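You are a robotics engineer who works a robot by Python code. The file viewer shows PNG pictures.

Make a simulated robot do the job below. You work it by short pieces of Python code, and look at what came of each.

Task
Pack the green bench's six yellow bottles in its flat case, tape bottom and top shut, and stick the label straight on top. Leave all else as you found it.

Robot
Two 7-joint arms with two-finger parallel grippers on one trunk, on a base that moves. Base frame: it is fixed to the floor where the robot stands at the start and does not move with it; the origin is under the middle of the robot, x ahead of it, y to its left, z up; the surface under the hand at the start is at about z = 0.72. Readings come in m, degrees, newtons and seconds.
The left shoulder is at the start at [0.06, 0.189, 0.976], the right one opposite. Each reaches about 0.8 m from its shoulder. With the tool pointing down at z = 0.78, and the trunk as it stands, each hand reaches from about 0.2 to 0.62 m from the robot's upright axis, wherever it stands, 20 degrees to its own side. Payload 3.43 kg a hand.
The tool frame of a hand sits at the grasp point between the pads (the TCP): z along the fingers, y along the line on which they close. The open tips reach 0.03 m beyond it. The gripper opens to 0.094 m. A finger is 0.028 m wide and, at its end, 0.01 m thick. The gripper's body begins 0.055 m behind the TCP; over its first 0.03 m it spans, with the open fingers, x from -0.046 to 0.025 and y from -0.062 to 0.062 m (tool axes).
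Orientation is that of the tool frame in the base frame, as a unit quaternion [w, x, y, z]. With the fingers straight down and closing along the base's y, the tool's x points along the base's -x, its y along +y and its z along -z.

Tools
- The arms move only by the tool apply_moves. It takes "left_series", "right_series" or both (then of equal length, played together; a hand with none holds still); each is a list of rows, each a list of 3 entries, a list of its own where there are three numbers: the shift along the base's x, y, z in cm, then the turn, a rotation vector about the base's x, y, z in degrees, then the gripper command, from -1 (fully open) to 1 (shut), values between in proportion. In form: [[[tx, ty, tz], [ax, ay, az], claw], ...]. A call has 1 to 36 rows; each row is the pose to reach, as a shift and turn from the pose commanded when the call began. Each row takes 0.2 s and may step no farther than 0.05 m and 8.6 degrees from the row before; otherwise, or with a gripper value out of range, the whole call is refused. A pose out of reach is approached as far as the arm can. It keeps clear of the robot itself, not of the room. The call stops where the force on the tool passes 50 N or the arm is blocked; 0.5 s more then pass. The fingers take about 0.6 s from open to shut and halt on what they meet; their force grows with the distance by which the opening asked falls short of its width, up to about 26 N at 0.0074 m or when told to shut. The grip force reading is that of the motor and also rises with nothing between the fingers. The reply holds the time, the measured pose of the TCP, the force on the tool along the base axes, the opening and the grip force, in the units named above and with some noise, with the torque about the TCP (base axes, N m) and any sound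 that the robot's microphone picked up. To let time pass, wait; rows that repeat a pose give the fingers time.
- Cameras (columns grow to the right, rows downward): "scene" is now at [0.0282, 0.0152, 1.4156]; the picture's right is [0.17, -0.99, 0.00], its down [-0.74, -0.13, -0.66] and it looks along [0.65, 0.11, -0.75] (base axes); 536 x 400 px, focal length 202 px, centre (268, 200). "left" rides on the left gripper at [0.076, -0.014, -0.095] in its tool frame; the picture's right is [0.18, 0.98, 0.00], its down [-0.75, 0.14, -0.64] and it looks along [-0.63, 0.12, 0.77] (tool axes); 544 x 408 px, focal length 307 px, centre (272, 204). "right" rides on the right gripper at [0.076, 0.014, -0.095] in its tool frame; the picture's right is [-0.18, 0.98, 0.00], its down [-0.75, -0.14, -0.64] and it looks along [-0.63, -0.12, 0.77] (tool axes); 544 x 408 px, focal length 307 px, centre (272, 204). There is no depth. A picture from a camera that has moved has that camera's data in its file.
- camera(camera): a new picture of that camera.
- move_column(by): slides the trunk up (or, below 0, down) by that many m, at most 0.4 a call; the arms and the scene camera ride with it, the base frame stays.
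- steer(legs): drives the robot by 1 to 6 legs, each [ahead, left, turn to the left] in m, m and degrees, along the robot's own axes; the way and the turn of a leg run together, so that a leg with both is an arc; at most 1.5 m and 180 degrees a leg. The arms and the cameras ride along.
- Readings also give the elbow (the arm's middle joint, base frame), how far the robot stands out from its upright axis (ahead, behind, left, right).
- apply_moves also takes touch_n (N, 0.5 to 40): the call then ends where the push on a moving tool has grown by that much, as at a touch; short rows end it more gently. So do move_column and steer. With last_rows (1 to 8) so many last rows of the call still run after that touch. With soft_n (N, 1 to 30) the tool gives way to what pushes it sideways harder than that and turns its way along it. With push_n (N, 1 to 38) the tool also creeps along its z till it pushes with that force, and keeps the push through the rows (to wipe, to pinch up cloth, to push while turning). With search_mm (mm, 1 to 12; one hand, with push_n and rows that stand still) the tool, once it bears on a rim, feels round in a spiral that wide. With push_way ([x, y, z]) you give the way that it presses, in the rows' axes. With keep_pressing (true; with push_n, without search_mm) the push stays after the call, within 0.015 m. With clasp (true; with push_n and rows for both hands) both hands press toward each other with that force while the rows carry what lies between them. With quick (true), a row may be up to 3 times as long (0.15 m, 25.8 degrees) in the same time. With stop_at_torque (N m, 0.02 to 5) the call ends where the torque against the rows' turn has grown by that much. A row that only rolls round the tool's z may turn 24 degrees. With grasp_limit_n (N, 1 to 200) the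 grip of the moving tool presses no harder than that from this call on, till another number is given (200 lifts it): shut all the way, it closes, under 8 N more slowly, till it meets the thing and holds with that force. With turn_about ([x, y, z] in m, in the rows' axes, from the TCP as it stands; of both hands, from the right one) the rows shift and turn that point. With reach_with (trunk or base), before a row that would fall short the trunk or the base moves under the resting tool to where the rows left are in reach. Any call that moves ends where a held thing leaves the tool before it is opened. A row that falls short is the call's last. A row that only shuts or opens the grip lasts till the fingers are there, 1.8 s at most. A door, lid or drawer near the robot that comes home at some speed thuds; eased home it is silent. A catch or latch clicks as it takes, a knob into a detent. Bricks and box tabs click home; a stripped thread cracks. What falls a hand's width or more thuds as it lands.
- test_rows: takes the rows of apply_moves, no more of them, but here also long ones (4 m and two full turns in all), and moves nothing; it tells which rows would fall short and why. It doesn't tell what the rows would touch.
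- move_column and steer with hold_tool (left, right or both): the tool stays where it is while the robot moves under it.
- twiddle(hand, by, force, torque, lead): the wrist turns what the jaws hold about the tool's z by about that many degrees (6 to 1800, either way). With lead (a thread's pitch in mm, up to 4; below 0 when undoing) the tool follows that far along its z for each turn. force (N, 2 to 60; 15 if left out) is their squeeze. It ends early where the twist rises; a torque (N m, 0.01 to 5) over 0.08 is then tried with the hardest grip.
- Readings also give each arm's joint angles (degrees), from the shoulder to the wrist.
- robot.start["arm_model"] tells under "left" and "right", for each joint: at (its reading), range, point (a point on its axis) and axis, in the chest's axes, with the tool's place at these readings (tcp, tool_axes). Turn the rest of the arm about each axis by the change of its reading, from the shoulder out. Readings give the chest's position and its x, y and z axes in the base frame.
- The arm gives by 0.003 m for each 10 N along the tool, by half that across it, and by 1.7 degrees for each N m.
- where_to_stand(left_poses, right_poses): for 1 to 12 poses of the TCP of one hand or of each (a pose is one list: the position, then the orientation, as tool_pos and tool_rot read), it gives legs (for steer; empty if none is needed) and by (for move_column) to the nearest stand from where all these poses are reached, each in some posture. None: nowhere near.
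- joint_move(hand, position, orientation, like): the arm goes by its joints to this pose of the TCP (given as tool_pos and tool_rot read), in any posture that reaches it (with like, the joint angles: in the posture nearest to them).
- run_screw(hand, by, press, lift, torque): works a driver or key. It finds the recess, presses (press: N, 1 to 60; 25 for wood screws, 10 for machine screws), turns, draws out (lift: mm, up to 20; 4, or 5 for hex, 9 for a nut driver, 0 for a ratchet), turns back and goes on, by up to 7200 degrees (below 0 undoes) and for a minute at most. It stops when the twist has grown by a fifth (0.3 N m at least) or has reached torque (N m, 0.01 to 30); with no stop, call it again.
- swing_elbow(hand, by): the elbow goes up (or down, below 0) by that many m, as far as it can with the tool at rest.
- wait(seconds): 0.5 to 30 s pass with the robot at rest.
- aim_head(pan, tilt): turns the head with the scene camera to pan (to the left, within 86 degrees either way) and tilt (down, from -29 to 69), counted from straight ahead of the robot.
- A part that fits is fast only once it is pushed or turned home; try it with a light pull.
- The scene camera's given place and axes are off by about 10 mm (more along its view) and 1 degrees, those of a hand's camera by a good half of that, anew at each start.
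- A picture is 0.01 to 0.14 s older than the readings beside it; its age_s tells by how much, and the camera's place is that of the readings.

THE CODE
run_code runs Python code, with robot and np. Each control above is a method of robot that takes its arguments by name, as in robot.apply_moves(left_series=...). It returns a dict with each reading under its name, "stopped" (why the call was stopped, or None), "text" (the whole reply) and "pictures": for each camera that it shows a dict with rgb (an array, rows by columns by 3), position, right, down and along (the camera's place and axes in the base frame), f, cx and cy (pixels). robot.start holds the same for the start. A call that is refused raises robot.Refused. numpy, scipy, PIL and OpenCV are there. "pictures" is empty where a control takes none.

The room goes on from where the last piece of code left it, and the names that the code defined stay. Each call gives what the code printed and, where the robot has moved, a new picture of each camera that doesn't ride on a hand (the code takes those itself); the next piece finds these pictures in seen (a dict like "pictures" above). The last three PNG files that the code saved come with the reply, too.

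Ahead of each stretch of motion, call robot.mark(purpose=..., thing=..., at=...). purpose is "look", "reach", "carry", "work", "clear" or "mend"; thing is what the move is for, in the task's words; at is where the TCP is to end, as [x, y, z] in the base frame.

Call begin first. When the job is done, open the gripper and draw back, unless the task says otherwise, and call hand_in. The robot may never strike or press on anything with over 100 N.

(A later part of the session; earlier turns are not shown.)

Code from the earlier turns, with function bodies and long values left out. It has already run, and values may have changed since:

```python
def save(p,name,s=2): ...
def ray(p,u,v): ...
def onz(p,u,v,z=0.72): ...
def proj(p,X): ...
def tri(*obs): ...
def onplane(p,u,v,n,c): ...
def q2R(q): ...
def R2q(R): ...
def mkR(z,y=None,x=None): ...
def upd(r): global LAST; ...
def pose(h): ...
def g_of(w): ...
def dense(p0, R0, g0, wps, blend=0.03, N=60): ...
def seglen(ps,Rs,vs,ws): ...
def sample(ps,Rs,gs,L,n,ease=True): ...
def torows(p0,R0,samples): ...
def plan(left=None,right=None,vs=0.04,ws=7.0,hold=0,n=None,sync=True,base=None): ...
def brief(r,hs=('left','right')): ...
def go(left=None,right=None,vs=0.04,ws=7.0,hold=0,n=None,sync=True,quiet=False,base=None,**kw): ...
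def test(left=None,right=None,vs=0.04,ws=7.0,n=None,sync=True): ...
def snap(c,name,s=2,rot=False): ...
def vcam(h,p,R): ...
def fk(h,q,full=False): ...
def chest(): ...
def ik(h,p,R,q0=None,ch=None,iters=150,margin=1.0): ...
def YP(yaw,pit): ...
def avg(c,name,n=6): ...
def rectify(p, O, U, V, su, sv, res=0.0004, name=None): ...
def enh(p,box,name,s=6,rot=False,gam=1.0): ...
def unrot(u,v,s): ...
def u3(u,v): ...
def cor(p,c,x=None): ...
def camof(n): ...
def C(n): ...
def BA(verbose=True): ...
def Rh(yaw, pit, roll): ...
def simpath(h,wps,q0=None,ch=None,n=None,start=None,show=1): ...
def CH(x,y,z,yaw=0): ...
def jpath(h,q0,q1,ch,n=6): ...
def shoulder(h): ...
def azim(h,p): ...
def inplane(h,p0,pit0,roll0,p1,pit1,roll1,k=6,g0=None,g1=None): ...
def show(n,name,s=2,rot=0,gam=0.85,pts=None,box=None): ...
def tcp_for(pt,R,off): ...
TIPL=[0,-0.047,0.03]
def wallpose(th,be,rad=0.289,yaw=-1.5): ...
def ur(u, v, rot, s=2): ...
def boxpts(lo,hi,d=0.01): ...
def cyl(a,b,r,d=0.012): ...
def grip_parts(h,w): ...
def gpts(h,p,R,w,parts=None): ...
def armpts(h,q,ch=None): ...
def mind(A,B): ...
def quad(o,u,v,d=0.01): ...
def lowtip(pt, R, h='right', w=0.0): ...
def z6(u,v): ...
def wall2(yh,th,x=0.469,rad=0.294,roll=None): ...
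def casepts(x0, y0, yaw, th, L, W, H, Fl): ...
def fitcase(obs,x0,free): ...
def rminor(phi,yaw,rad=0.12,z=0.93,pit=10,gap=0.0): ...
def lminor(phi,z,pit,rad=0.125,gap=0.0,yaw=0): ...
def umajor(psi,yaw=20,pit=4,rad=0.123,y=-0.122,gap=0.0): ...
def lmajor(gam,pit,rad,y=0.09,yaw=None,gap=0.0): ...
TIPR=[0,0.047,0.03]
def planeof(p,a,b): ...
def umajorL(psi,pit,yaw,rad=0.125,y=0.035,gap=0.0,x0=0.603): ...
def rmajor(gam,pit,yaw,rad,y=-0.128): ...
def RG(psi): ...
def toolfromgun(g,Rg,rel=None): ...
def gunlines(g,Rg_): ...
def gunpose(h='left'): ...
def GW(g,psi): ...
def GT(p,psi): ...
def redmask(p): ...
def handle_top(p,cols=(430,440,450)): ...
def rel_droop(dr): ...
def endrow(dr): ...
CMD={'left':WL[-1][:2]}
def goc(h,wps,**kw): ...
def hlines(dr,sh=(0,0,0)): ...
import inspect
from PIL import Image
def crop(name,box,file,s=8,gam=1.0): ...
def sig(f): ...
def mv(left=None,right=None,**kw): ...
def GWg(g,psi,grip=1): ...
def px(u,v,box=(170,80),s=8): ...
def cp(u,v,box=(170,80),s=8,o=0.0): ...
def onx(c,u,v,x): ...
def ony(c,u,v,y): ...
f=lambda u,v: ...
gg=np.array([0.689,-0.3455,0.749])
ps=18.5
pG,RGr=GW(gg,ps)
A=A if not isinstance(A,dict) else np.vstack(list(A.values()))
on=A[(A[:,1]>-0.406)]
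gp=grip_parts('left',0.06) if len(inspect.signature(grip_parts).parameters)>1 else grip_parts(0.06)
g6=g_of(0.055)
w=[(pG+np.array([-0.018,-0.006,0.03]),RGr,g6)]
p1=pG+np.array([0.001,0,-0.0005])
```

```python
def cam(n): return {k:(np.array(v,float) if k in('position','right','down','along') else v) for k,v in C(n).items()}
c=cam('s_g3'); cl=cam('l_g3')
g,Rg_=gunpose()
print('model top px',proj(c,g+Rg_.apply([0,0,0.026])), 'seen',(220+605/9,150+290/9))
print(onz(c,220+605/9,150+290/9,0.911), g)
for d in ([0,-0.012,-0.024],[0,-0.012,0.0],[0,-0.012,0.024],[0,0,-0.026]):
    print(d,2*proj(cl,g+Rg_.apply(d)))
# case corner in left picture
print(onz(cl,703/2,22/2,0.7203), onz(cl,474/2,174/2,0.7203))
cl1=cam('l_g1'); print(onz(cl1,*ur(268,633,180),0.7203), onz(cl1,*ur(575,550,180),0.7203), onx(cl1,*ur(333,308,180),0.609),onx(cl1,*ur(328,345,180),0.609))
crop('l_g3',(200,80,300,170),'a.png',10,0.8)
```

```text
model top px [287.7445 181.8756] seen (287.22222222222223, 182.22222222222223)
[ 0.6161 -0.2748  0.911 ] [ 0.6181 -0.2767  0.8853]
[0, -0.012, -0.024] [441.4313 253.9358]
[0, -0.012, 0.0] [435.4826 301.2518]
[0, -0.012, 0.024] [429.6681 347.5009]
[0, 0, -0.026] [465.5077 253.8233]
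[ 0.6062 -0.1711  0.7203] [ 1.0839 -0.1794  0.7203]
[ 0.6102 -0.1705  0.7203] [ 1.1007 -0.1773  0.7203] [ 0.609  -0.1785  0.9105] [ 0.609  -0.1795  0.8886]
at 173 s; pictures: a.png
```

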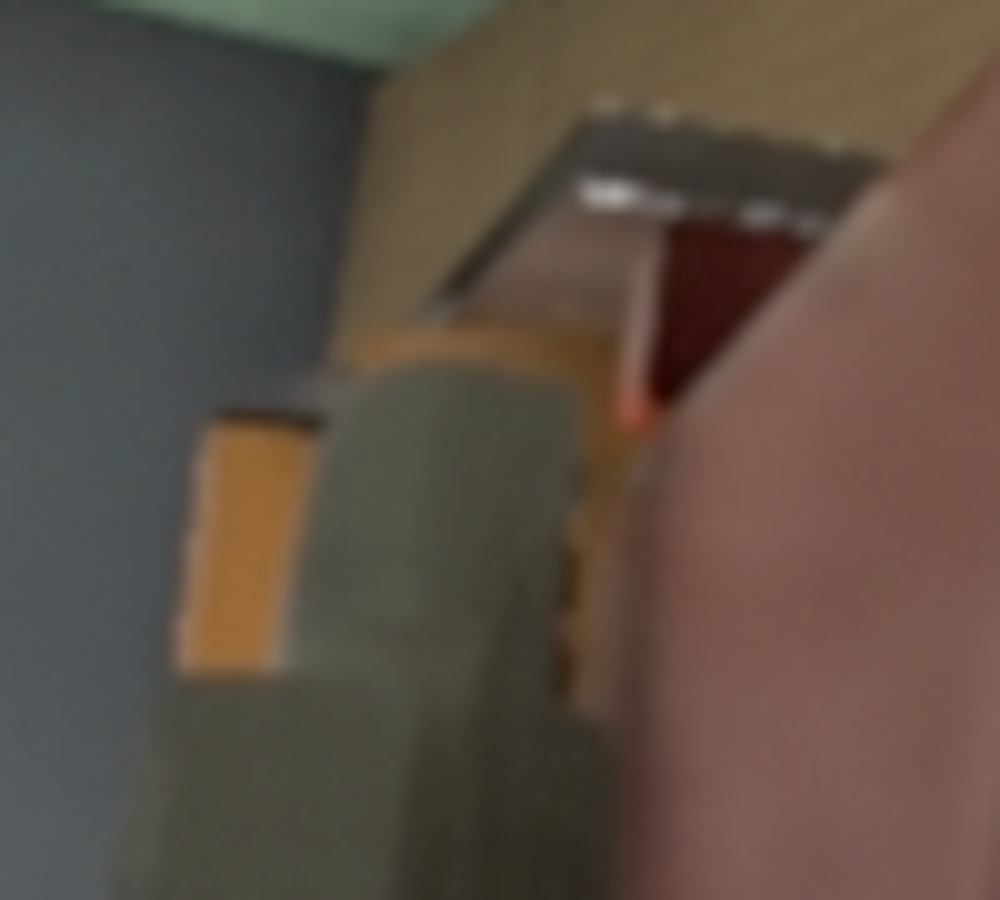

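```python
Z=0.894
pathS=[((0.57,0.20,Z),-25),((0.662,0.215,Z),-33),((0.662,0.175,Z),-33),((0.598,0.175,Z),-33),((0.591,0.172,Z),-28),((0.599,0.15,Z),-12),((0.600,0.08,Z),12),((0.600,-0.10,Z),20),((0.601,-0.185,Z),25),((0.603,-0.199,Z),30),((0.622,-0.196,Z),50),((0.635,-0.18,Z),53),((0.675,-0.18,Z),53),((0.675,-0.19,Z),25)]
for by in (-0.23,-0.26):
    ch=CH(-0.004,by,1.063)
    q=np.array([10,0,60,120,10,-58,0.])
    print('base',by)
    for g,psi in pathS:
        p,R=GW(g,psi)
        res=ik('left',p,R,q,ch); q=res[0]
        print('  ',g,psi,np.round(p,3),np.round(q).astype(int).tolist(),np.round(res[1],4))
print(TIPL,TIPR)
```

```text
base -0.23
   (0.57, 0.2, 0.894) -25 [0.399 0.318 0.904] [67, 46, 22, 72, -112, -68, 42] 0.0
   (0.662, 0.215, 0.894) -33 [0.509 0.355 0.904] [58, 80, 0, 33, -119, -80, 69] 0.0001
   (0.662, 0.175, 0.894) -33 [0.509 0.315 0.904] [56, 65, 11, 49, -116, -72, 59] 0.0
   (0.598, 0.175, 0.894) -33 [0.445 0.315 0.904] [62, 55, 17, 60, -117, -73, 49] 0.0002
   (0.591, 0.172, 0.894) -28 [0.426 0.298 0.904] [63, 47, 23, 71, -112, -68, 43] 0.0
   (0.599, 0.15, 0.894) -12 [0.406 0.226 0.904] [60, 24, 39, 95, -86, -55, 25] 0.0
   (0.6, 0.08, 0.894) 12 [0.392 0.071 0.904] [25, -5, 62, 121, -14, -58, 0] 0.0001
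   (0.6, -0.1, 0.894) 20 [ 0.396 -0.138  0.904] [-42, 5, 55, 114, 65, -56, -7] 0.0
   (0.601, -0.185, 0.894) 25 [ 0.401 -0.241  0.904] [-56, 20, 43, 99, 92, -58, -22] 0.0
   (0.603, -0.199, 0.894) 30 [ 0.408 -0.272  0.904] [-58, 27, 38, 90, 102, -61, -28] 0.0001
   (0.622, -0.196, 0.894) 50 [ 0.464 -0.331  0.904] [-55, 55, 19, 58, 122, -80, -47] 0.0001
   (0.635, -0.18, 0.894) 53 [ 0.484 -0.323  0.904] [-53, 59, 16, 54, 123, -82, -50] 0.0001
   (0.675, -0.18, 0.894) 53 [ 0.524 -0.323  0.904] [-49, 67, 11, 44, 122, -83, -57] 0.0
   (0.675, -0.19, 0.894) 25 [ 0.475 -0.246  0.904] [-47, 27, 40, 88, 88, -55, -31] 0.0
base -0.26
   (0.57, 0.2, 0.894) -25 [0.399 0.318 0.904] [68, 53, 18, 65, -115, -71, 47] 0.0
   (0.662, 0.215, 0.894) -33 [0.509 0.355 0.904] [60, 99, -14, 15, -121, -86, 80] 0.0111
   (0.662, 0.175, 0.894) -33 [0.509 0.315 0.904] [58, 112, -25, 3, -121, -91, 89] 0.003
   (0.598, 0.175, 0.894) -33 [0.445 0.315 0.904] [63, 113, -25, 3, -121, -99, 86] 0.0219
   (0.591, 0.172, 0.894) -28 [0.426 0.298 0.904] [64, 113, -25, 3, -120, -100, 87] 0.045
   (0.599, 0.15, 0.894) -12 [0.406 0.226 0.904] [63, 115, -25, 3, -119, -98, 95] 0.1183
   (0.6, 0.08, 0.894) 12 [0.392 0.071 0.904] [47, 110, -25, 3, -134, -92, 126] 0.2422
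   (0.6, -0.1, 0.894) 20 [ 0.396 -0.138  0.904] [4, 102, -25, 3, -163, -89, 171] 0.2809
   (0.601, -0.185, 0.894) 25 [ 0.401 -0.241  0.904] [-9, 105, -25, 3, -163, -81, 171] 0.2752
   (0.603, -0.199, 0.894) 30 [ 0.408 -0.272  0.904] [-12, 106, -25, 3, -163, -76, 171] 0.2719
   (0.622, -0.196, 0.894) 50 [ 0.464 -0.331  0.904] [-15, 113, -25, 3, -163, -51, 171] 0.2657
   (0.635, -0.18, 0.894) 53 [ 0.484 -0.323  0.904] [-14, 115, -25, 3, -163, -43, 171] 0.2656
   (0.675, -0.18, 0.894) 53 [ 0.524 -0.323  0.904] [-36, 121, -25, 3, -62, 54, 97] 0.1775
   (0.675, -0.19, 0.894) 25 [ 0.475 -0.246  0.904] [-35, 122, -25, 3, -64, 54, 85] 0.2434
[0, -0.047, 0.03] [0, 0.047, 0.03]
at 173 s; pictures: none, as the robot has not moved
```

```python
w1=[GWg((0.578,-0.225,Z),15),GWg((0.572,-0.15,Z),12),GWg((0.572,0.02,Z),-5)]
test(left=w1)
simpath('left',w1,show=2)
RB=Rh(35,5,-90)
tipoff=np.array([-0.010,0,0.03])
pB=tcp_for(np.array([0.665,-0.176,0.888]),RB,tipoff); print(pB)
ch=CH(-0.004,-0.22,1.063)
p0,R0=pose('right')
wB=[(np.array([0.50,-0.36,0.92]),Rh(10,8,-90),-1),(pB+[-0.02,-0.025,0],RB,-1),(pB,RB,-1)]
simpath('right',wB,ch=ch,start=(p0+[0,0.16,0],R0),show=2)
```

```text
10 rows: every row is in reach
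0 [ 0.387 -0.267  0.902] [-36.   2.  56. 120.  52. -58.  -2.] err 0.000 0.0 dq 6
2 [ 0.367 -0.196  0.904] [-17.  -6.  62. 128.  29. -63.   3.] err 0.000 0.0 dq 15
4 [ 0.365 -0.12   0.904] [ 18.  -7.  63. 128.  -9. -64.  -1.] err 0.000 0.0 dq 21
6 [ 0.368 -0.043  0.904] [ 45.  -0.  58. 120. -43. -58.   1.] err 0.000 0.0 dq 15
8 [0.37  0.034 0.904] [ 59.  12.  49. 109. -68. -55.  12.] err 0.000 0.0 dq 12
9 [0.371 0.072 0.904] [ 63.  18.  44. 102. -79. -55.  18.] err 0.000 0.0 dq 11
[ 0.6463 -0.2013  0.8906]
0 [ 0.418 -0.529  0.944] [ 17.   2.  66. 116.   2. -84. -90.] err 0.000 0.0 dq 5
2 [ 0.45  -0.463  0.935] [  8.   5.  66. 112.   0. -84. -90.] err 0.000 0.0 dq 4
4 [ 0.482 -0.397  0.925] [  0.  11.  65. 105.  -4. -82. -90.] err 0.000 0.0 dq 4
6 [ 0.522 -0.336  0.915] [ -5.  18.  62.  95. -10. -77. -89.] err 0.000 0.0 dq 6
8 [ 0.573 -0.283  0.903] [ -7.  29.  56.  81. -18. -71. -86.] err 0.000 0.0 dq 7
10 [ 0.623 -0.23   0.891] [ -9.  43.  48.  67. -28. -64. -79.] err 0.000 0.0 dq 8
11 [ 0.646 -0.201  0.891] [-12.  48.  43.  61. -27. -60. -78.] err 0.000 0.0 dq 6
at 173 s; pictures: scene
```

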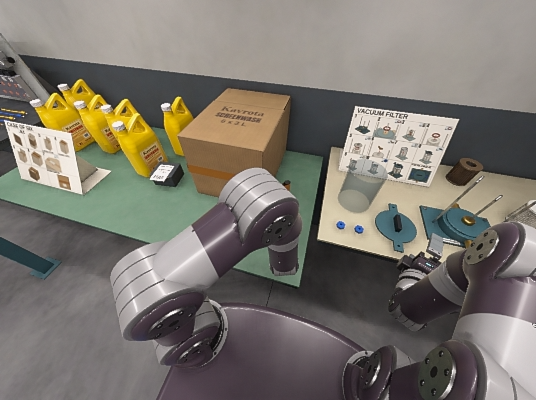

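```python
robot.mark(purpose='mend',thing='tape gun',at=list(GW((0.662,0.205,Z),-33)[0]))
r=mv(left=w1,vs=0.035,quiet=True)
r=robot.steer(legs=[[0,0.16,0]]); upd(r); CMD.clear(); brief(r)
print(gunpose()[0])
wL=[GWg((0.585,0.215,Z),-20),GWg((0.625,0.215,Z),-30),GWg((0.662,0.200,Z),-33)]
wB=[(np.array([0.50,-0.36,0.92]),Rh(10,8,-90),-1),(pB+[-0.025,-0.028,0],RB,-1),(pB+[0,-0.003,0],RB,-1)]
test(left=wL,right=wB)
r=mv(left=wL,right=wB,vs=0.035)
print(gunpose()[0])
avg('scene','s_a',4); show('s_a','a.png'); avg('left','l_a',2); show('l_a','b.png',rot=180); avg('right','r_a',2); show('r_a','c.png',rot=90)
```

```text
t 178.1 stopped: None
left pos [0.3697 0.2367 0.904 ] z [ 0.855 -0.087 -0.51 ] y [ 0.098  0.995 -0.006] F [-0.5, -0.2, -3.8] T [-0.06, 0.4, -0.04] w 0.0263 gf 25.5 q [63.7, 19.5, 41.9, 103.0, -79.3, -55.1, 18.2]
right pos [ 0.4004 -0.5568  0.9494] z [ 0.893 -0.416 -0.17 ] y [-0.157  0.067 -0.985] F [-1.3, 0.4, -0.3] T [0.0, 0.01, -0.01] w 0.0939 gf 0.0 q [22.4, 0.1, 65.7, 118.4, 2.8, -84.4, -89.9]
  | robot x, y, heading: [-0.0031, -0.2205, 0.2]
  | chest position: [-0.0033, -0.2167, 1.0656]
[0.5709 0.1846 0.8947]
12 rows: every row is in reach
t 181.9 stopped: None
left pos [0.5097 0.3379 0.9019] z [ 0.719 -0.471 -0.511] y [0.551 0.835 0.005] F [-0.1, 0.8, -4.8] T [0.14, 0.38, 0.04] w 0.0263 gf 25.5 q [56.6, 67.9, 8.4, 47.1, -116.3, -73.6, 60.1]
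right pos [ 0.6477 -0.2081  0.8904] z [ 0.82   0.566 -0.084] y [-0.07  -0.046 -0.996] F [-0.9, -0.2, 0.1] T [0.02, -0.02, 0.0] w 0.0939 gf 0.1 q [-11.0, 47.4, 44.2, 61.2, -27.3, -60.6, -77.7]
  | left joints allow a turn about the tool's z of: [240.0, -110.0]
  | right joints allow a turn about the tool's z of: [250.0, -100.0]
  | robot x, y, heading: [-0.0031, -0.2206, 0.2]
  | chest position: [-0.003, -0.2172, 1.0644]
[0.6634 0.198  0.8921]
at 182 s; pictures: scene, a.png, b.png, c.png
```

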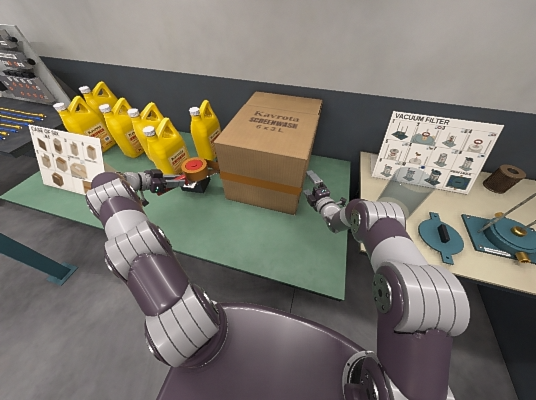

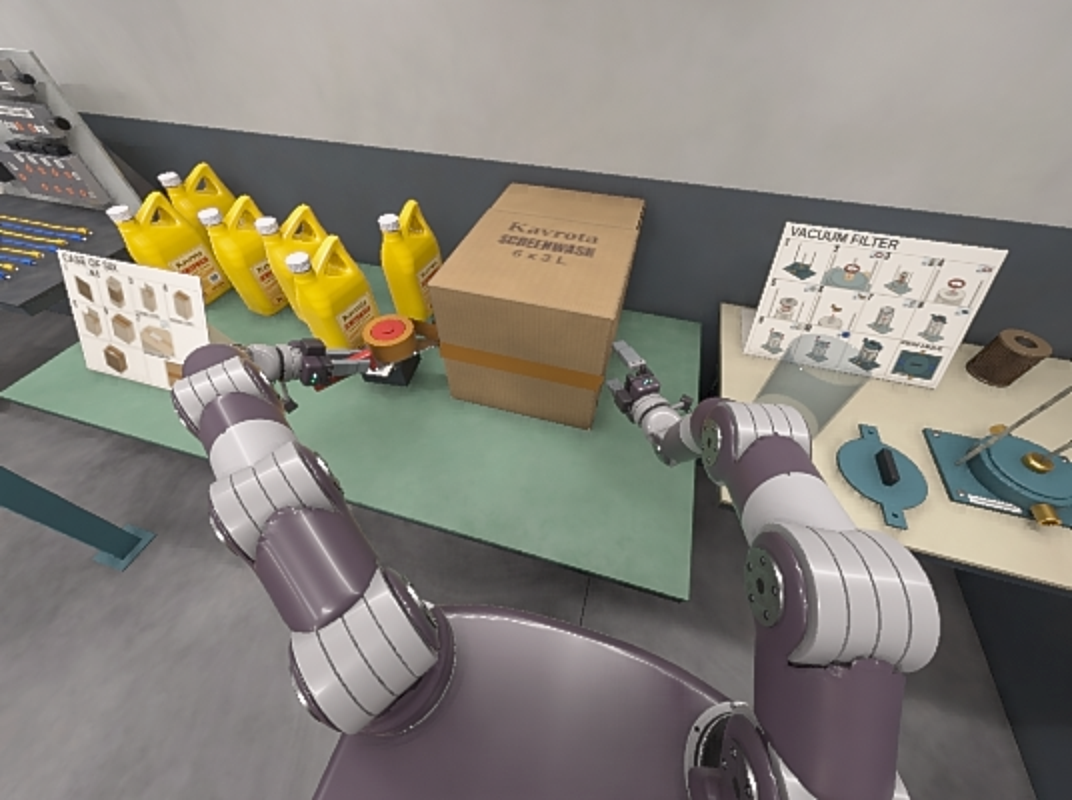

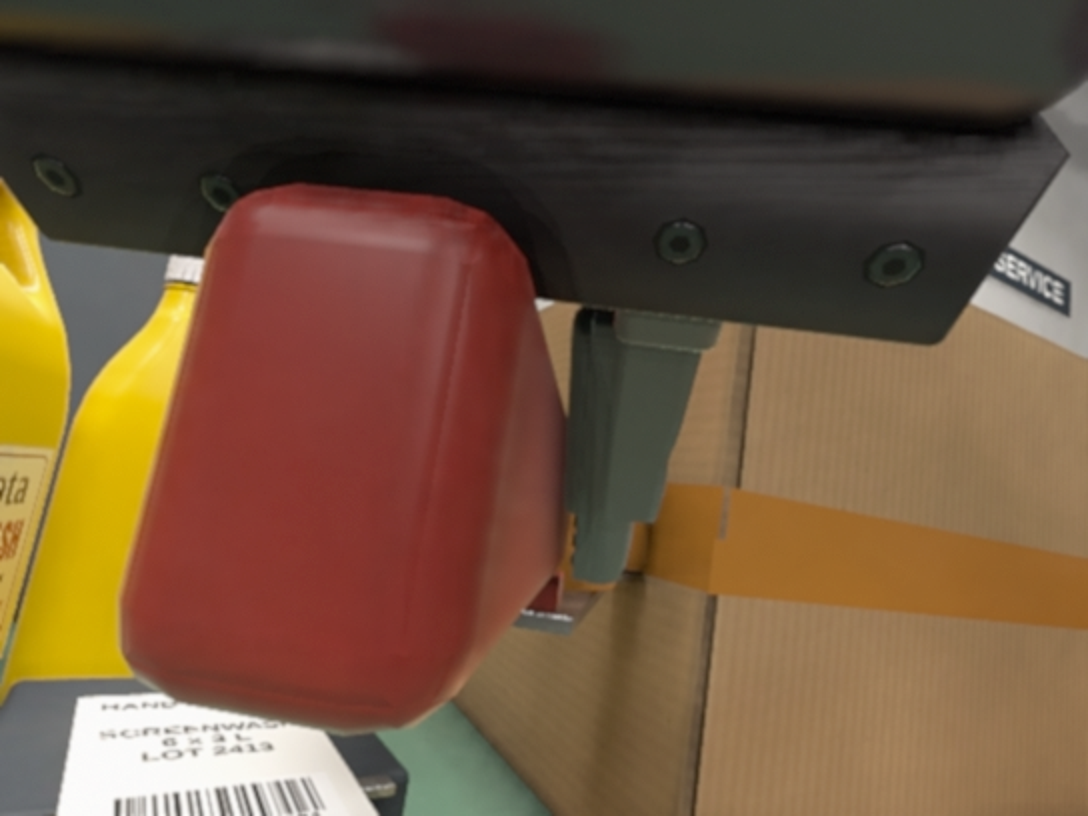

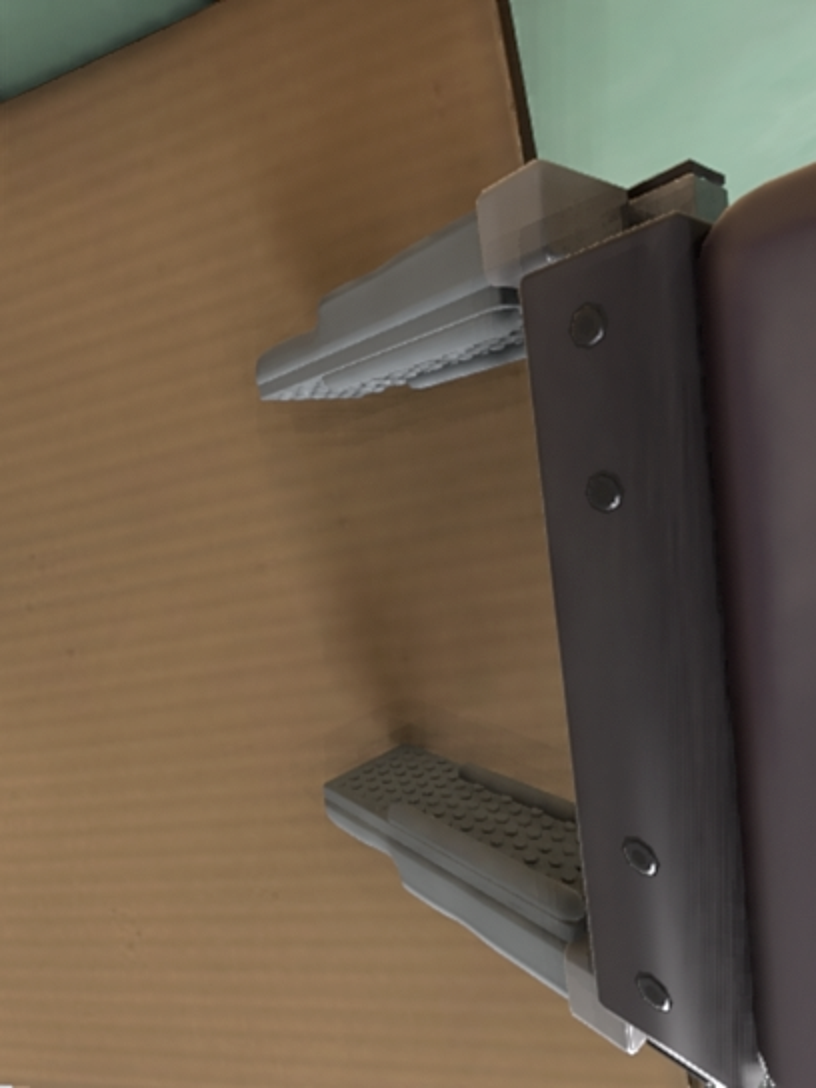

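```python
robot.mark(purpose='work',thing='tape along the bottom seam',at=list(GW((0.662,0.177,Z),-33)[0]))
r=mv(left=[GWg((0.662,0.177,Z),-33)],right=[(pB+[0,0.002,0],RB,-1)],vs=0.008,hold=3)
print(gunpose()[0])
```

```text
t 183.2 stopped: None
left pos [0.5084 0.3211 0.9019] z [ 0.746 -0.425 -0.513] y [0.502 0.865 0.013] F [-1.2, 11.5, -3.5] T [0.34, 0.27, 1.66] w 0.0267 gf 25.9 q [55.5, 59.6, 13.9, 56.4, -112.1, -67.4, 54.9]
right pos [ 0.6453 -0.2063  0.89  ] z [ 0.825  0.56  -0.079] y [-0.074 -0.031 -0.997] F [0.6, -8.3, -0.1] T [0.41, 0.0, -0.21] w 0.0938 gf 0.0 q [-11.4, 47.5, 44.4, 61.2, -26.1, -61.0, -77.6]
  | left joints allow a turn about the tool's z of: [240.0, -110.0]
  | right joints allow a turn about the tool's z of: [250.0, -100.0]
  | robot x, y, heading: [-0.0031, -0.2206, 0.2]
  | chest position: [-0.0032, -0.2171, 1.0644]
  | heard: rip
[0.6699 0.1904 0.8914]
at 183 s; pictures: scene
```

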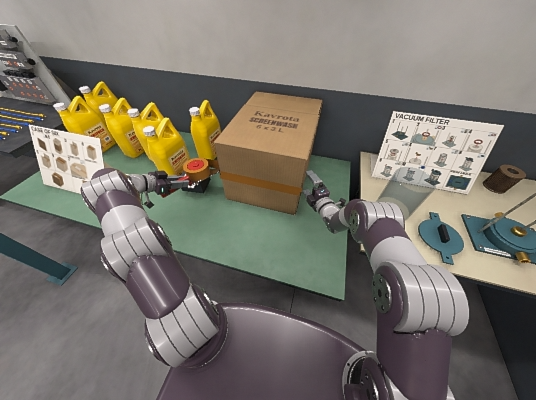

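```python
avg('left','l_a',2)
w=[GWg((0.655,0.182,Z),-33),GWg((0.603,0.182,Z),-33),GWg((0.595,0.179,Z),-31),GWg((0.5965,0.168,Z),-25),GWg((0.600,0.14,Z),-14)]
r=mv(left=w,vs=0.015,ws=4,hold=2)
print(gunpose()[0])
avg('left','l_b',2); show('l_a','a.png'); show('l_b','b.png'); avg('scene','s_a',4); crop('s_a',(180,120,330,230),'c.png',7,0.8)
```

```text
t 186.2 stopped: None
left pos [0.4078 0.2272 0.9022] z [ 0.845 -0.153 -0.512] y [0.181 0.984 0.004] F [-0.1, 10.3, -4.7] T [0.13, 0.33, 2.21] w 0.0354 gf 26.7 q [58.1, 22.9, 39.3, 99.1, -80.3, -54.2, 21.0]
  | left joints allow a turn about the tool's z of: [220.0, -150.0]
  | robot x, y, heading: [-0.0031, -0.2206, 0.2]
  | chest position: [-0.0035, -0.2177, 1.0644]
  | heard: rip
[0.6039 0.1585 0.8921]
at 186 s; pictures: scene, a.png, b.png, c.png
```

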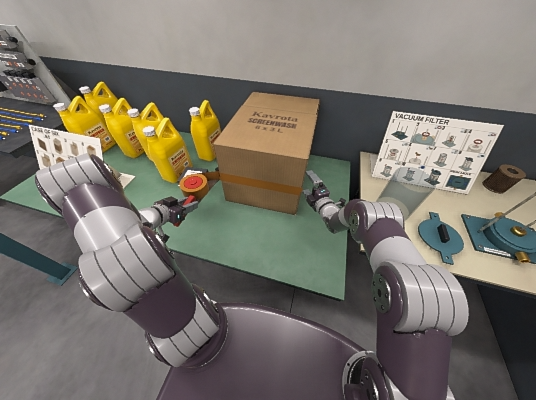

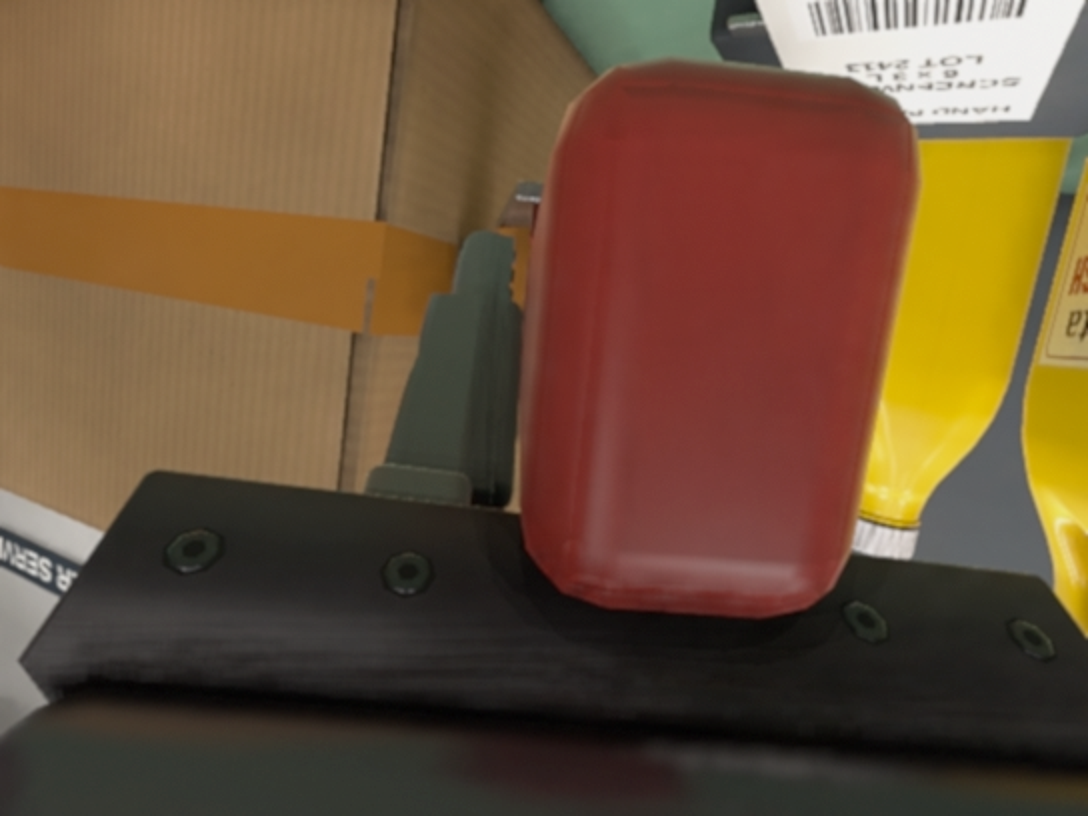

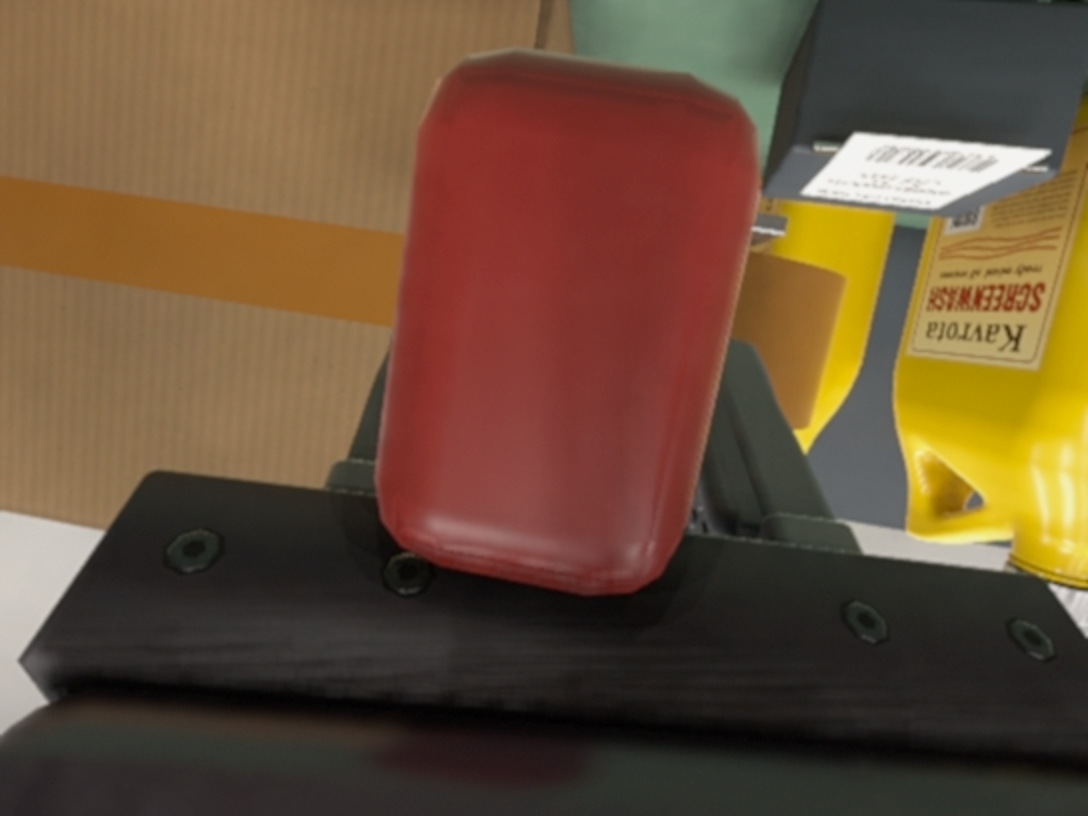

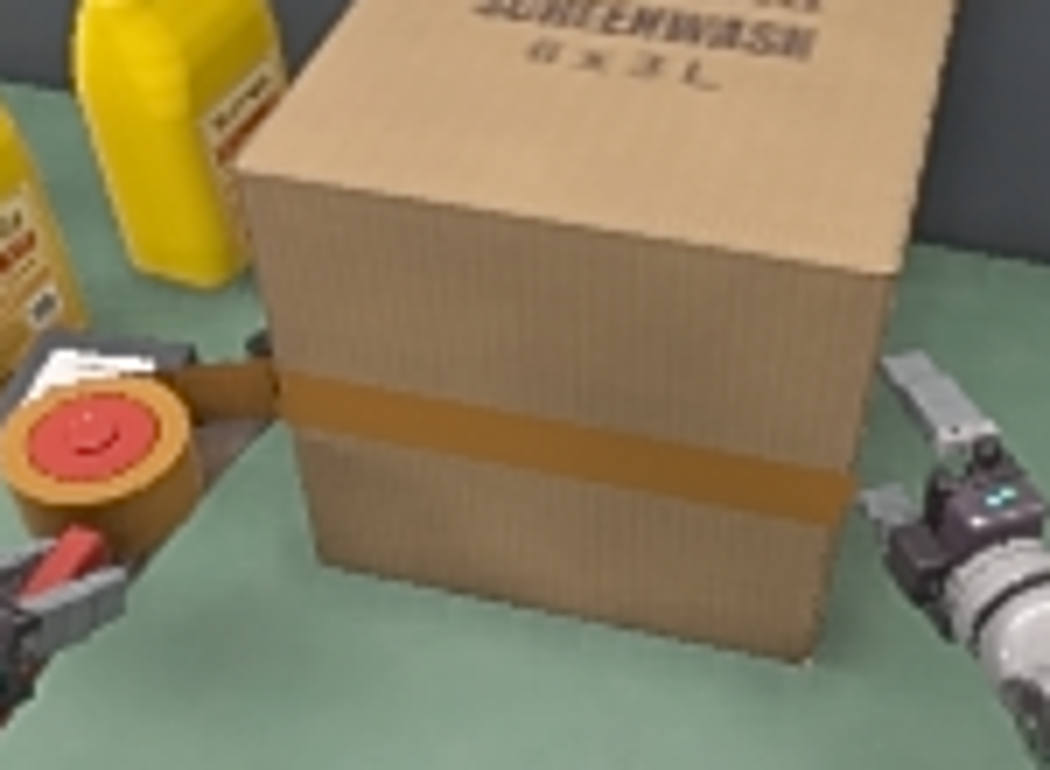

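```python
robot.mark(purpose='mend',thing='tape gun',at=list(GW((0.610,0.181,Z),-1)[0]))
r=mv(left=[GWg((0.610,0.181,Z),-1)],vs=0.015,ws=3.5,hold=2)
print(gunpose()[0])
avg('left','l_b',2); show('l_b','b.png'); avg('scene','s_a',4); crop('s_a',(180,120,330,230),'c.png',7,0.8)
```

```text
t 187.6 stopped: None
left pos [0.4053 0.2183 0.9024] z [ 0.858 -0.001 -0.514] y [-0.001  1.    -0.003] F [-0.4, 4.6, -4.3] T [0.05, 0.48, 1.01] w 0.027 gf 25.7 q [55.0, 16.9, 44.2, 104.5, -63.7, -51.8, 15.1]
  | left joints allow a turn about the tool's z of: [210.0, -160.0]
  | robot x, y, heading: [-0.0031, -0.2206, 0.2]
  | chest position: [-0.0023, -0.2168, 1.065]
[0.6106 0.1863 0.8922]
at 188 s; pictures: scene, b.png, c.png
```

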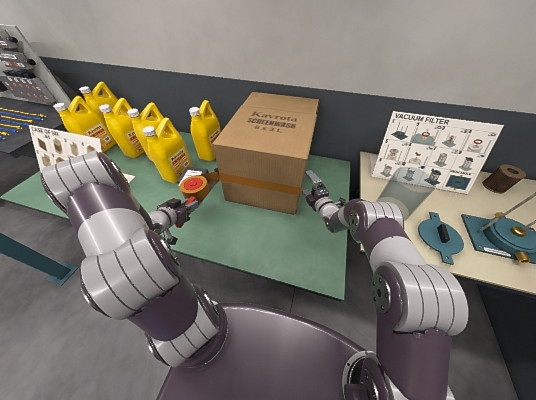

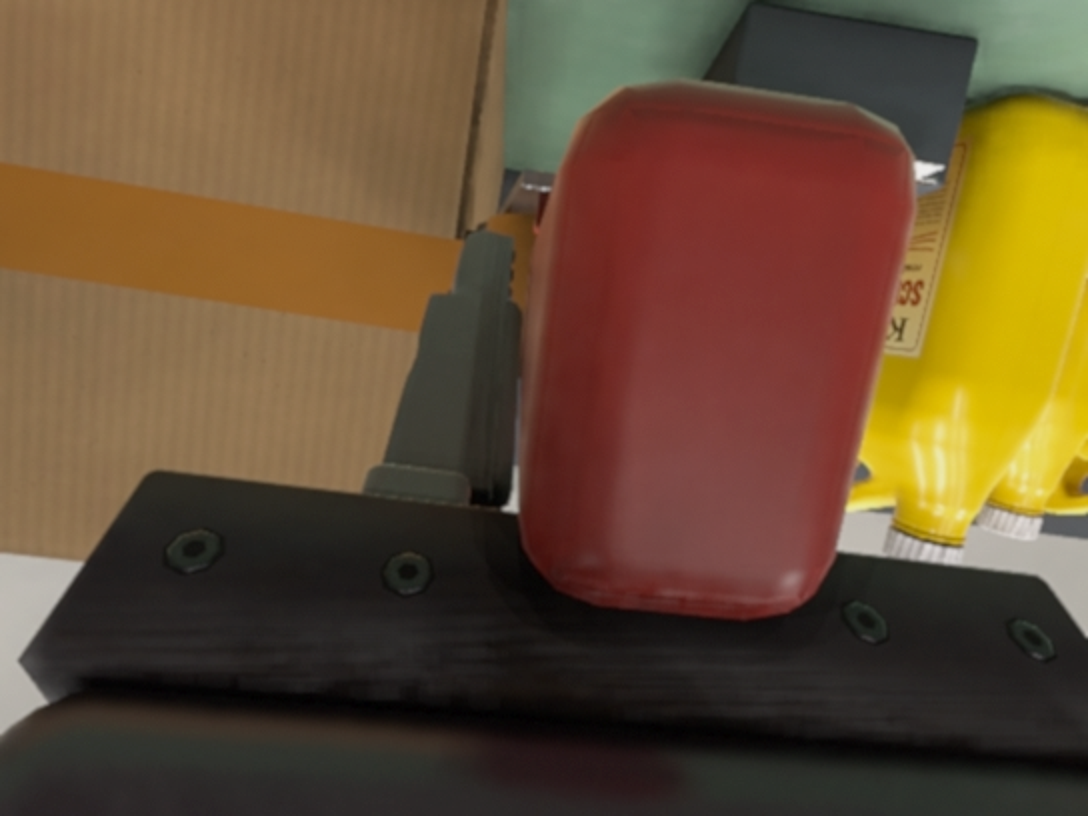

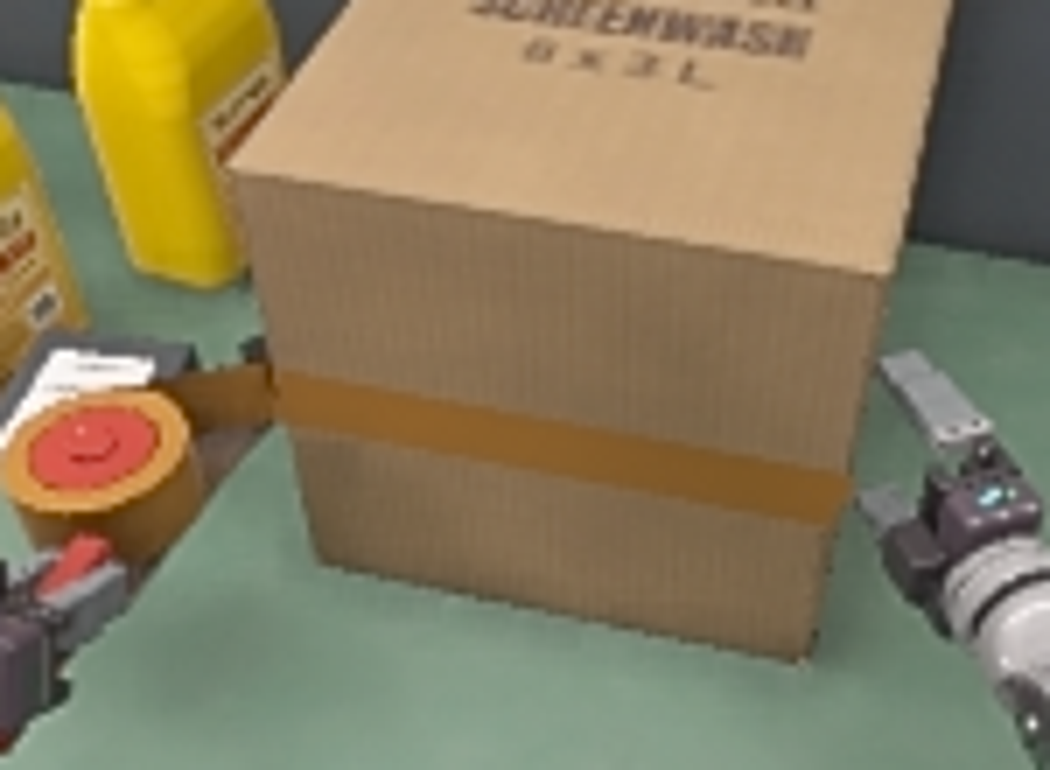

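```python
avg('scene','s_a',12); c=cam('s_a'); cl=cam('l_b')
box=(176,155,236,210); crop('s_a',box,'a.png',18,0.8)
g,Rg_=gunpose()
from PIL import ImageDraw
I=Image.open('a.png'); d=ImageDraw.Draw(I)
def dot(d,uv,box,s,col='cyan',r=4):
    x=(uv[0]-box[0])*s; y=(uv[1]-box[1])*s; d.ellipse([x-r,y-r,x+r,y+r],outline=col,width=2)
for q in ([0,0,0.026],[-0.106,0.06,0.027],[-0.166,0.0335,0.015]): dot(d,proj(c,g+Rg_.apply(q)),box,18)
for a in np.radians(np.arange(0,360,15)): dot(d,proj(c,g+Rg_.apply([-0.106+0.054*np.cos(a),0.06+0.054*np.sin(a),0.024])),box,18,'blue',2)
for zz in (0.8645,0.9105): dot(d,proj(c,np.array([0.607,0.178,zz])),box,18,'red')
I.save('a.png')
crop('l_b',(200,60,300,170),'b.png',10,0.8)
for dd in ([0,-0.012,-0.024],[0,0,-0.026]): print(dd,proj(cl,g+Rg_.apply(dd)))
```

```text
[0, -0.012, -0.024] [220.1517 125.7096]
[0, 0, -0.026] [232.2214 125.6656]
at 188 s; pictures: a.png, b.png
```

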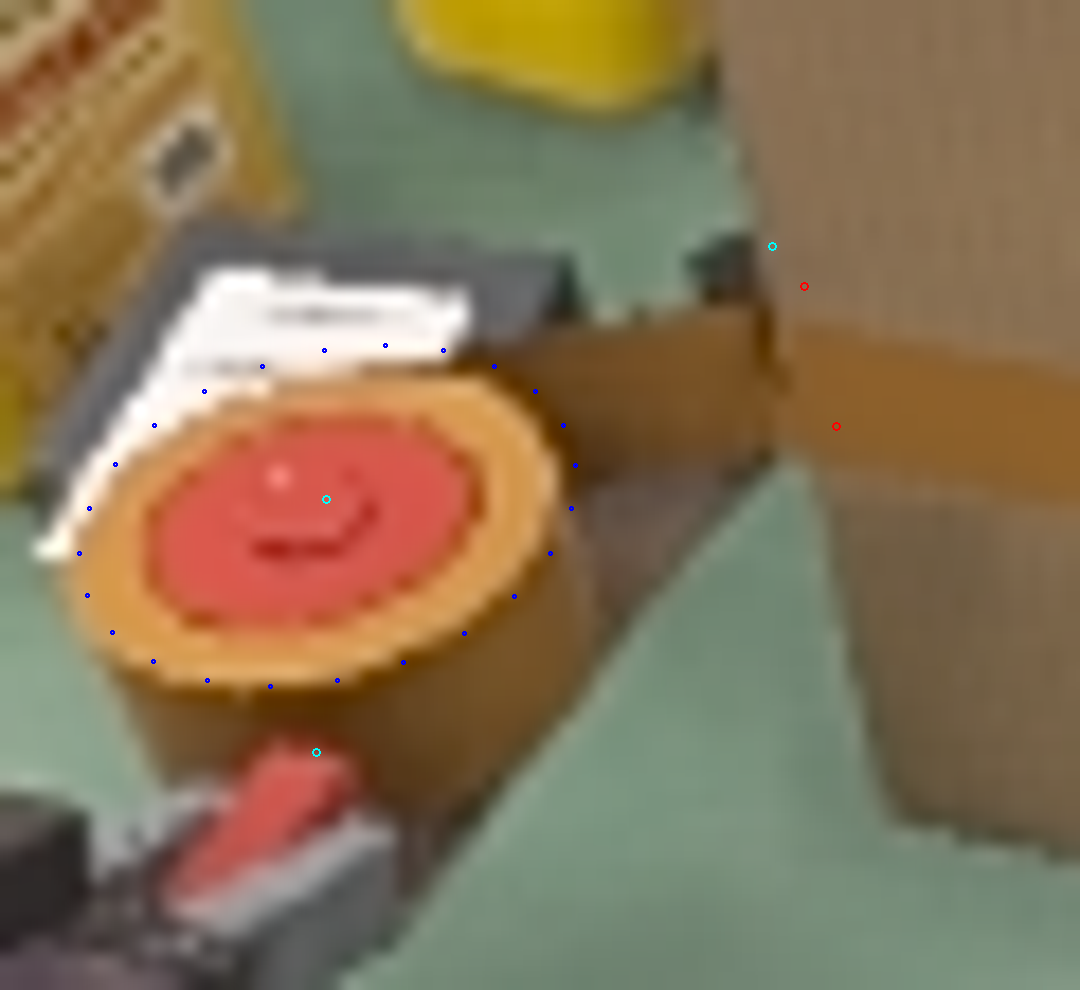

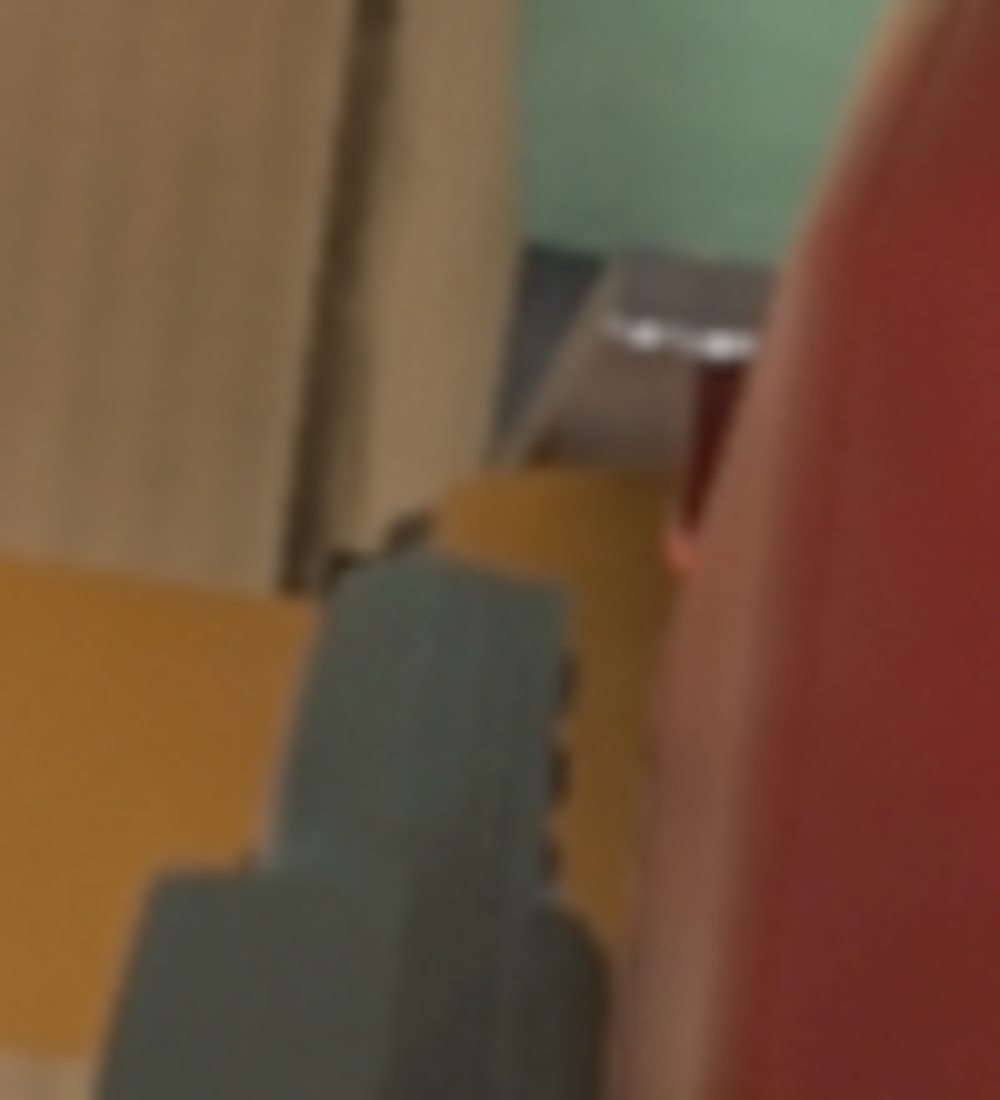

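```python
w=[GWg((0.595,0.183,Z),0),GWg((0.585,0.183,Z),0),GWg((0.585,0.170,Z),1),GWg((0.591,0.163,Z),2)]
robot.mark(purpose='work',thing='tape along the bottom seam',at=list(w[-1][0]))
r=mv(left=w,vs=0.008,ws=3.5,touch_n=7)
print(gunpose()[0])
avg('left','l_b',2); show('l_b','b.png'); avg('scene','s_a',4); crop('s_a',(176,155,236,210),'c.png',18,0.8)
```

```text
t 190.2 stopped: None
left pos [0.3841 0.1893 0.903 ] z [ 0.858  0.023 -0.514] y [-0.024  1.     0.005] F [-0.9, -0.1, -3.4] T [-0.11, 0.4, -0.01] w 0.0262 gf 23.5 q [54.3, 11.1, 48.6, 111.3, -57.9, -54.1, 8.4]
  | left joints allow a turn about the tool's z of: [200.0, -170.0]
  | robot x, y, heading: [-0.0031, -0.2206, 0.2]
  | chest position: [-0.0025, -0.2167, 1.065]
  | heard: rip
[0.5901 0.1621 0.8925]
at 190 s; pictures: scene, b.png, c.png
```

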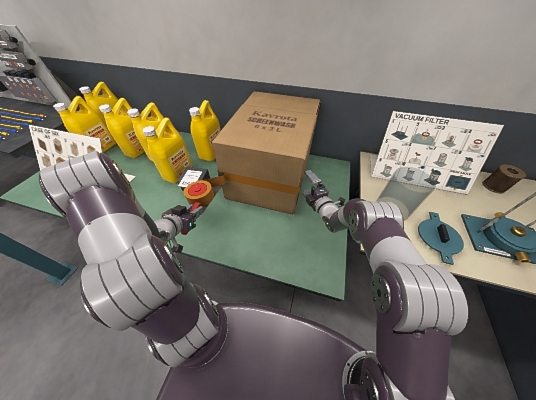

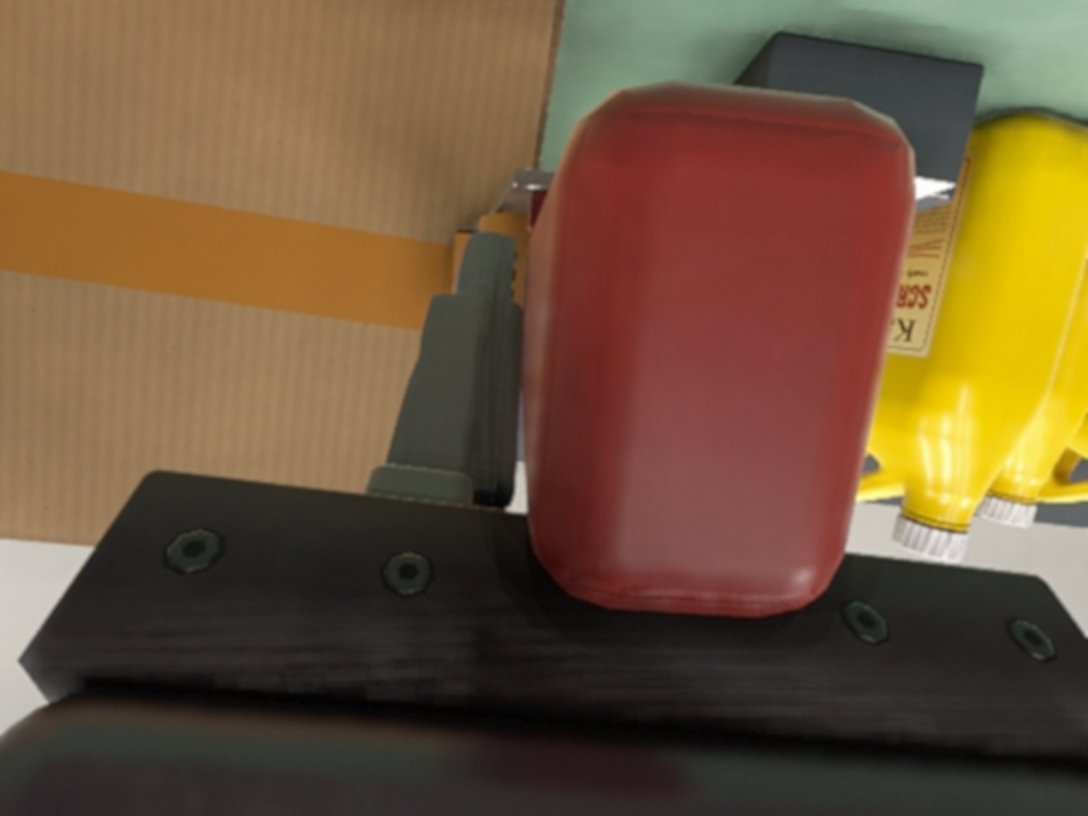

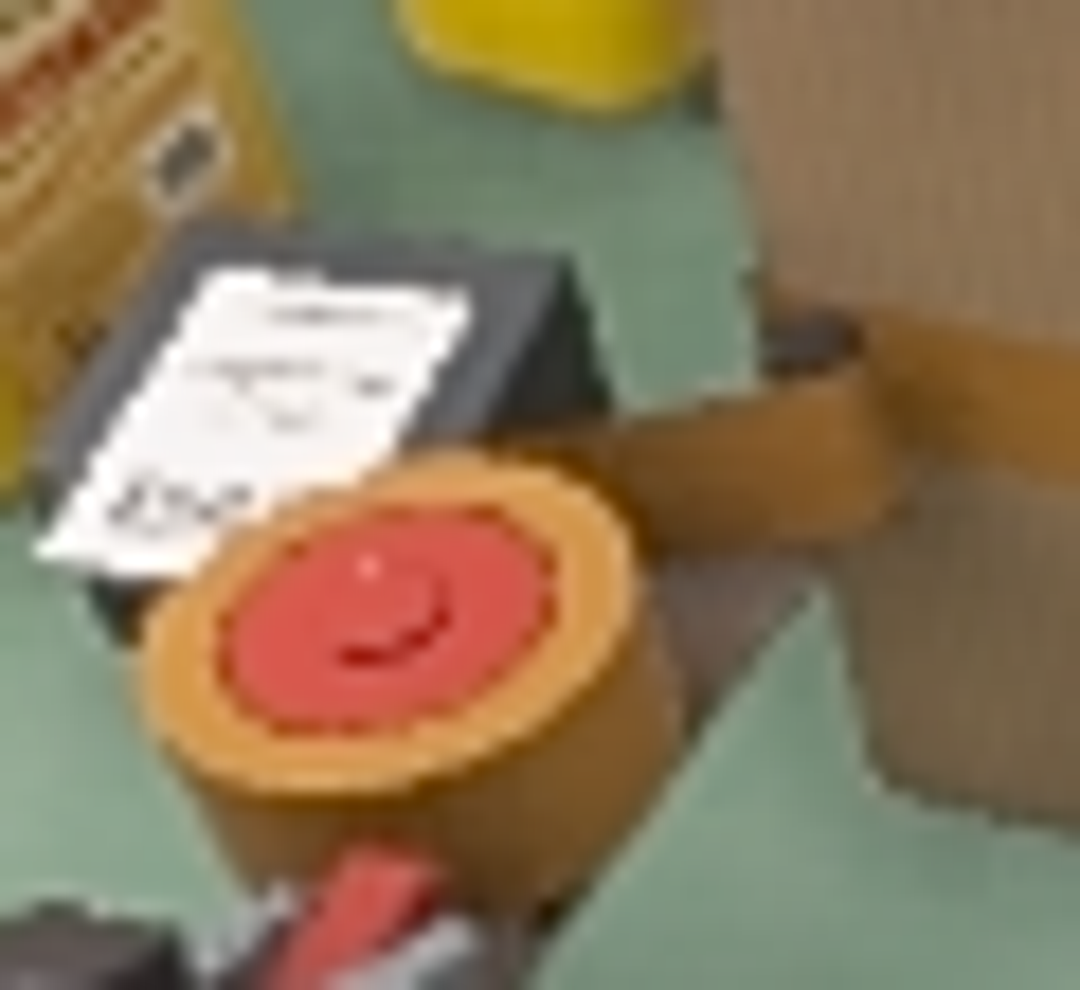

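```python
Z=0.896
w=[GWg((0.5955,0.155,0.895),3),GWg((0.596,0.10,Z),8)]
wr=[(pB+[-0.02,-0.05,0.005],Rh(28,6,-90),-1),(np.array([0.53,-0.36,0.92]),Rh(8,8,-90),-1)]
r=mv(left=w,right=wr,vs=0.03,hold=1)
print(gunpose()[0])
```

```text
t 192.1 stopped: None
left pos [0.3834 0.1032 0.9043] z [ 0.85   0.117 -0.514] y [-0.136  0.991  0.001] F [-6.9, -0.4, -4.6] T [-0.14, 0.33, 0.12] w 0.0262 gf 23.7 q [35.0, 0.3, 56.9, 122.4, -27.4, -58.7, 0.1]
right pos [ 0.5294 -0.3628  0.9212] z [ 0.98   0.14  -0.141] y [-0.14  -0.015 -0.99 ] F [-0.4, 0.1, 0.2] T [0.01, 0.0, 0.01] w 0.0939 gf 0.1 q [-3.2, 16.2, 62.7, 94.3, -4.9, -75.2, -89.0]
  | left joints allow a turn about the tool's z of: [180.0, -170.0]
  | right joints allow a turn about the tool's z of: [260.0, -80.0]
  | robot x, y, heading: [-0.0031, -0.2206, 0.2]
  | chest position: [-0.0044, -0.219, 1.0657]
  | heard: rip
[0.5912 0.0993 0.894 ]
at 192 s; pictures: scene
```

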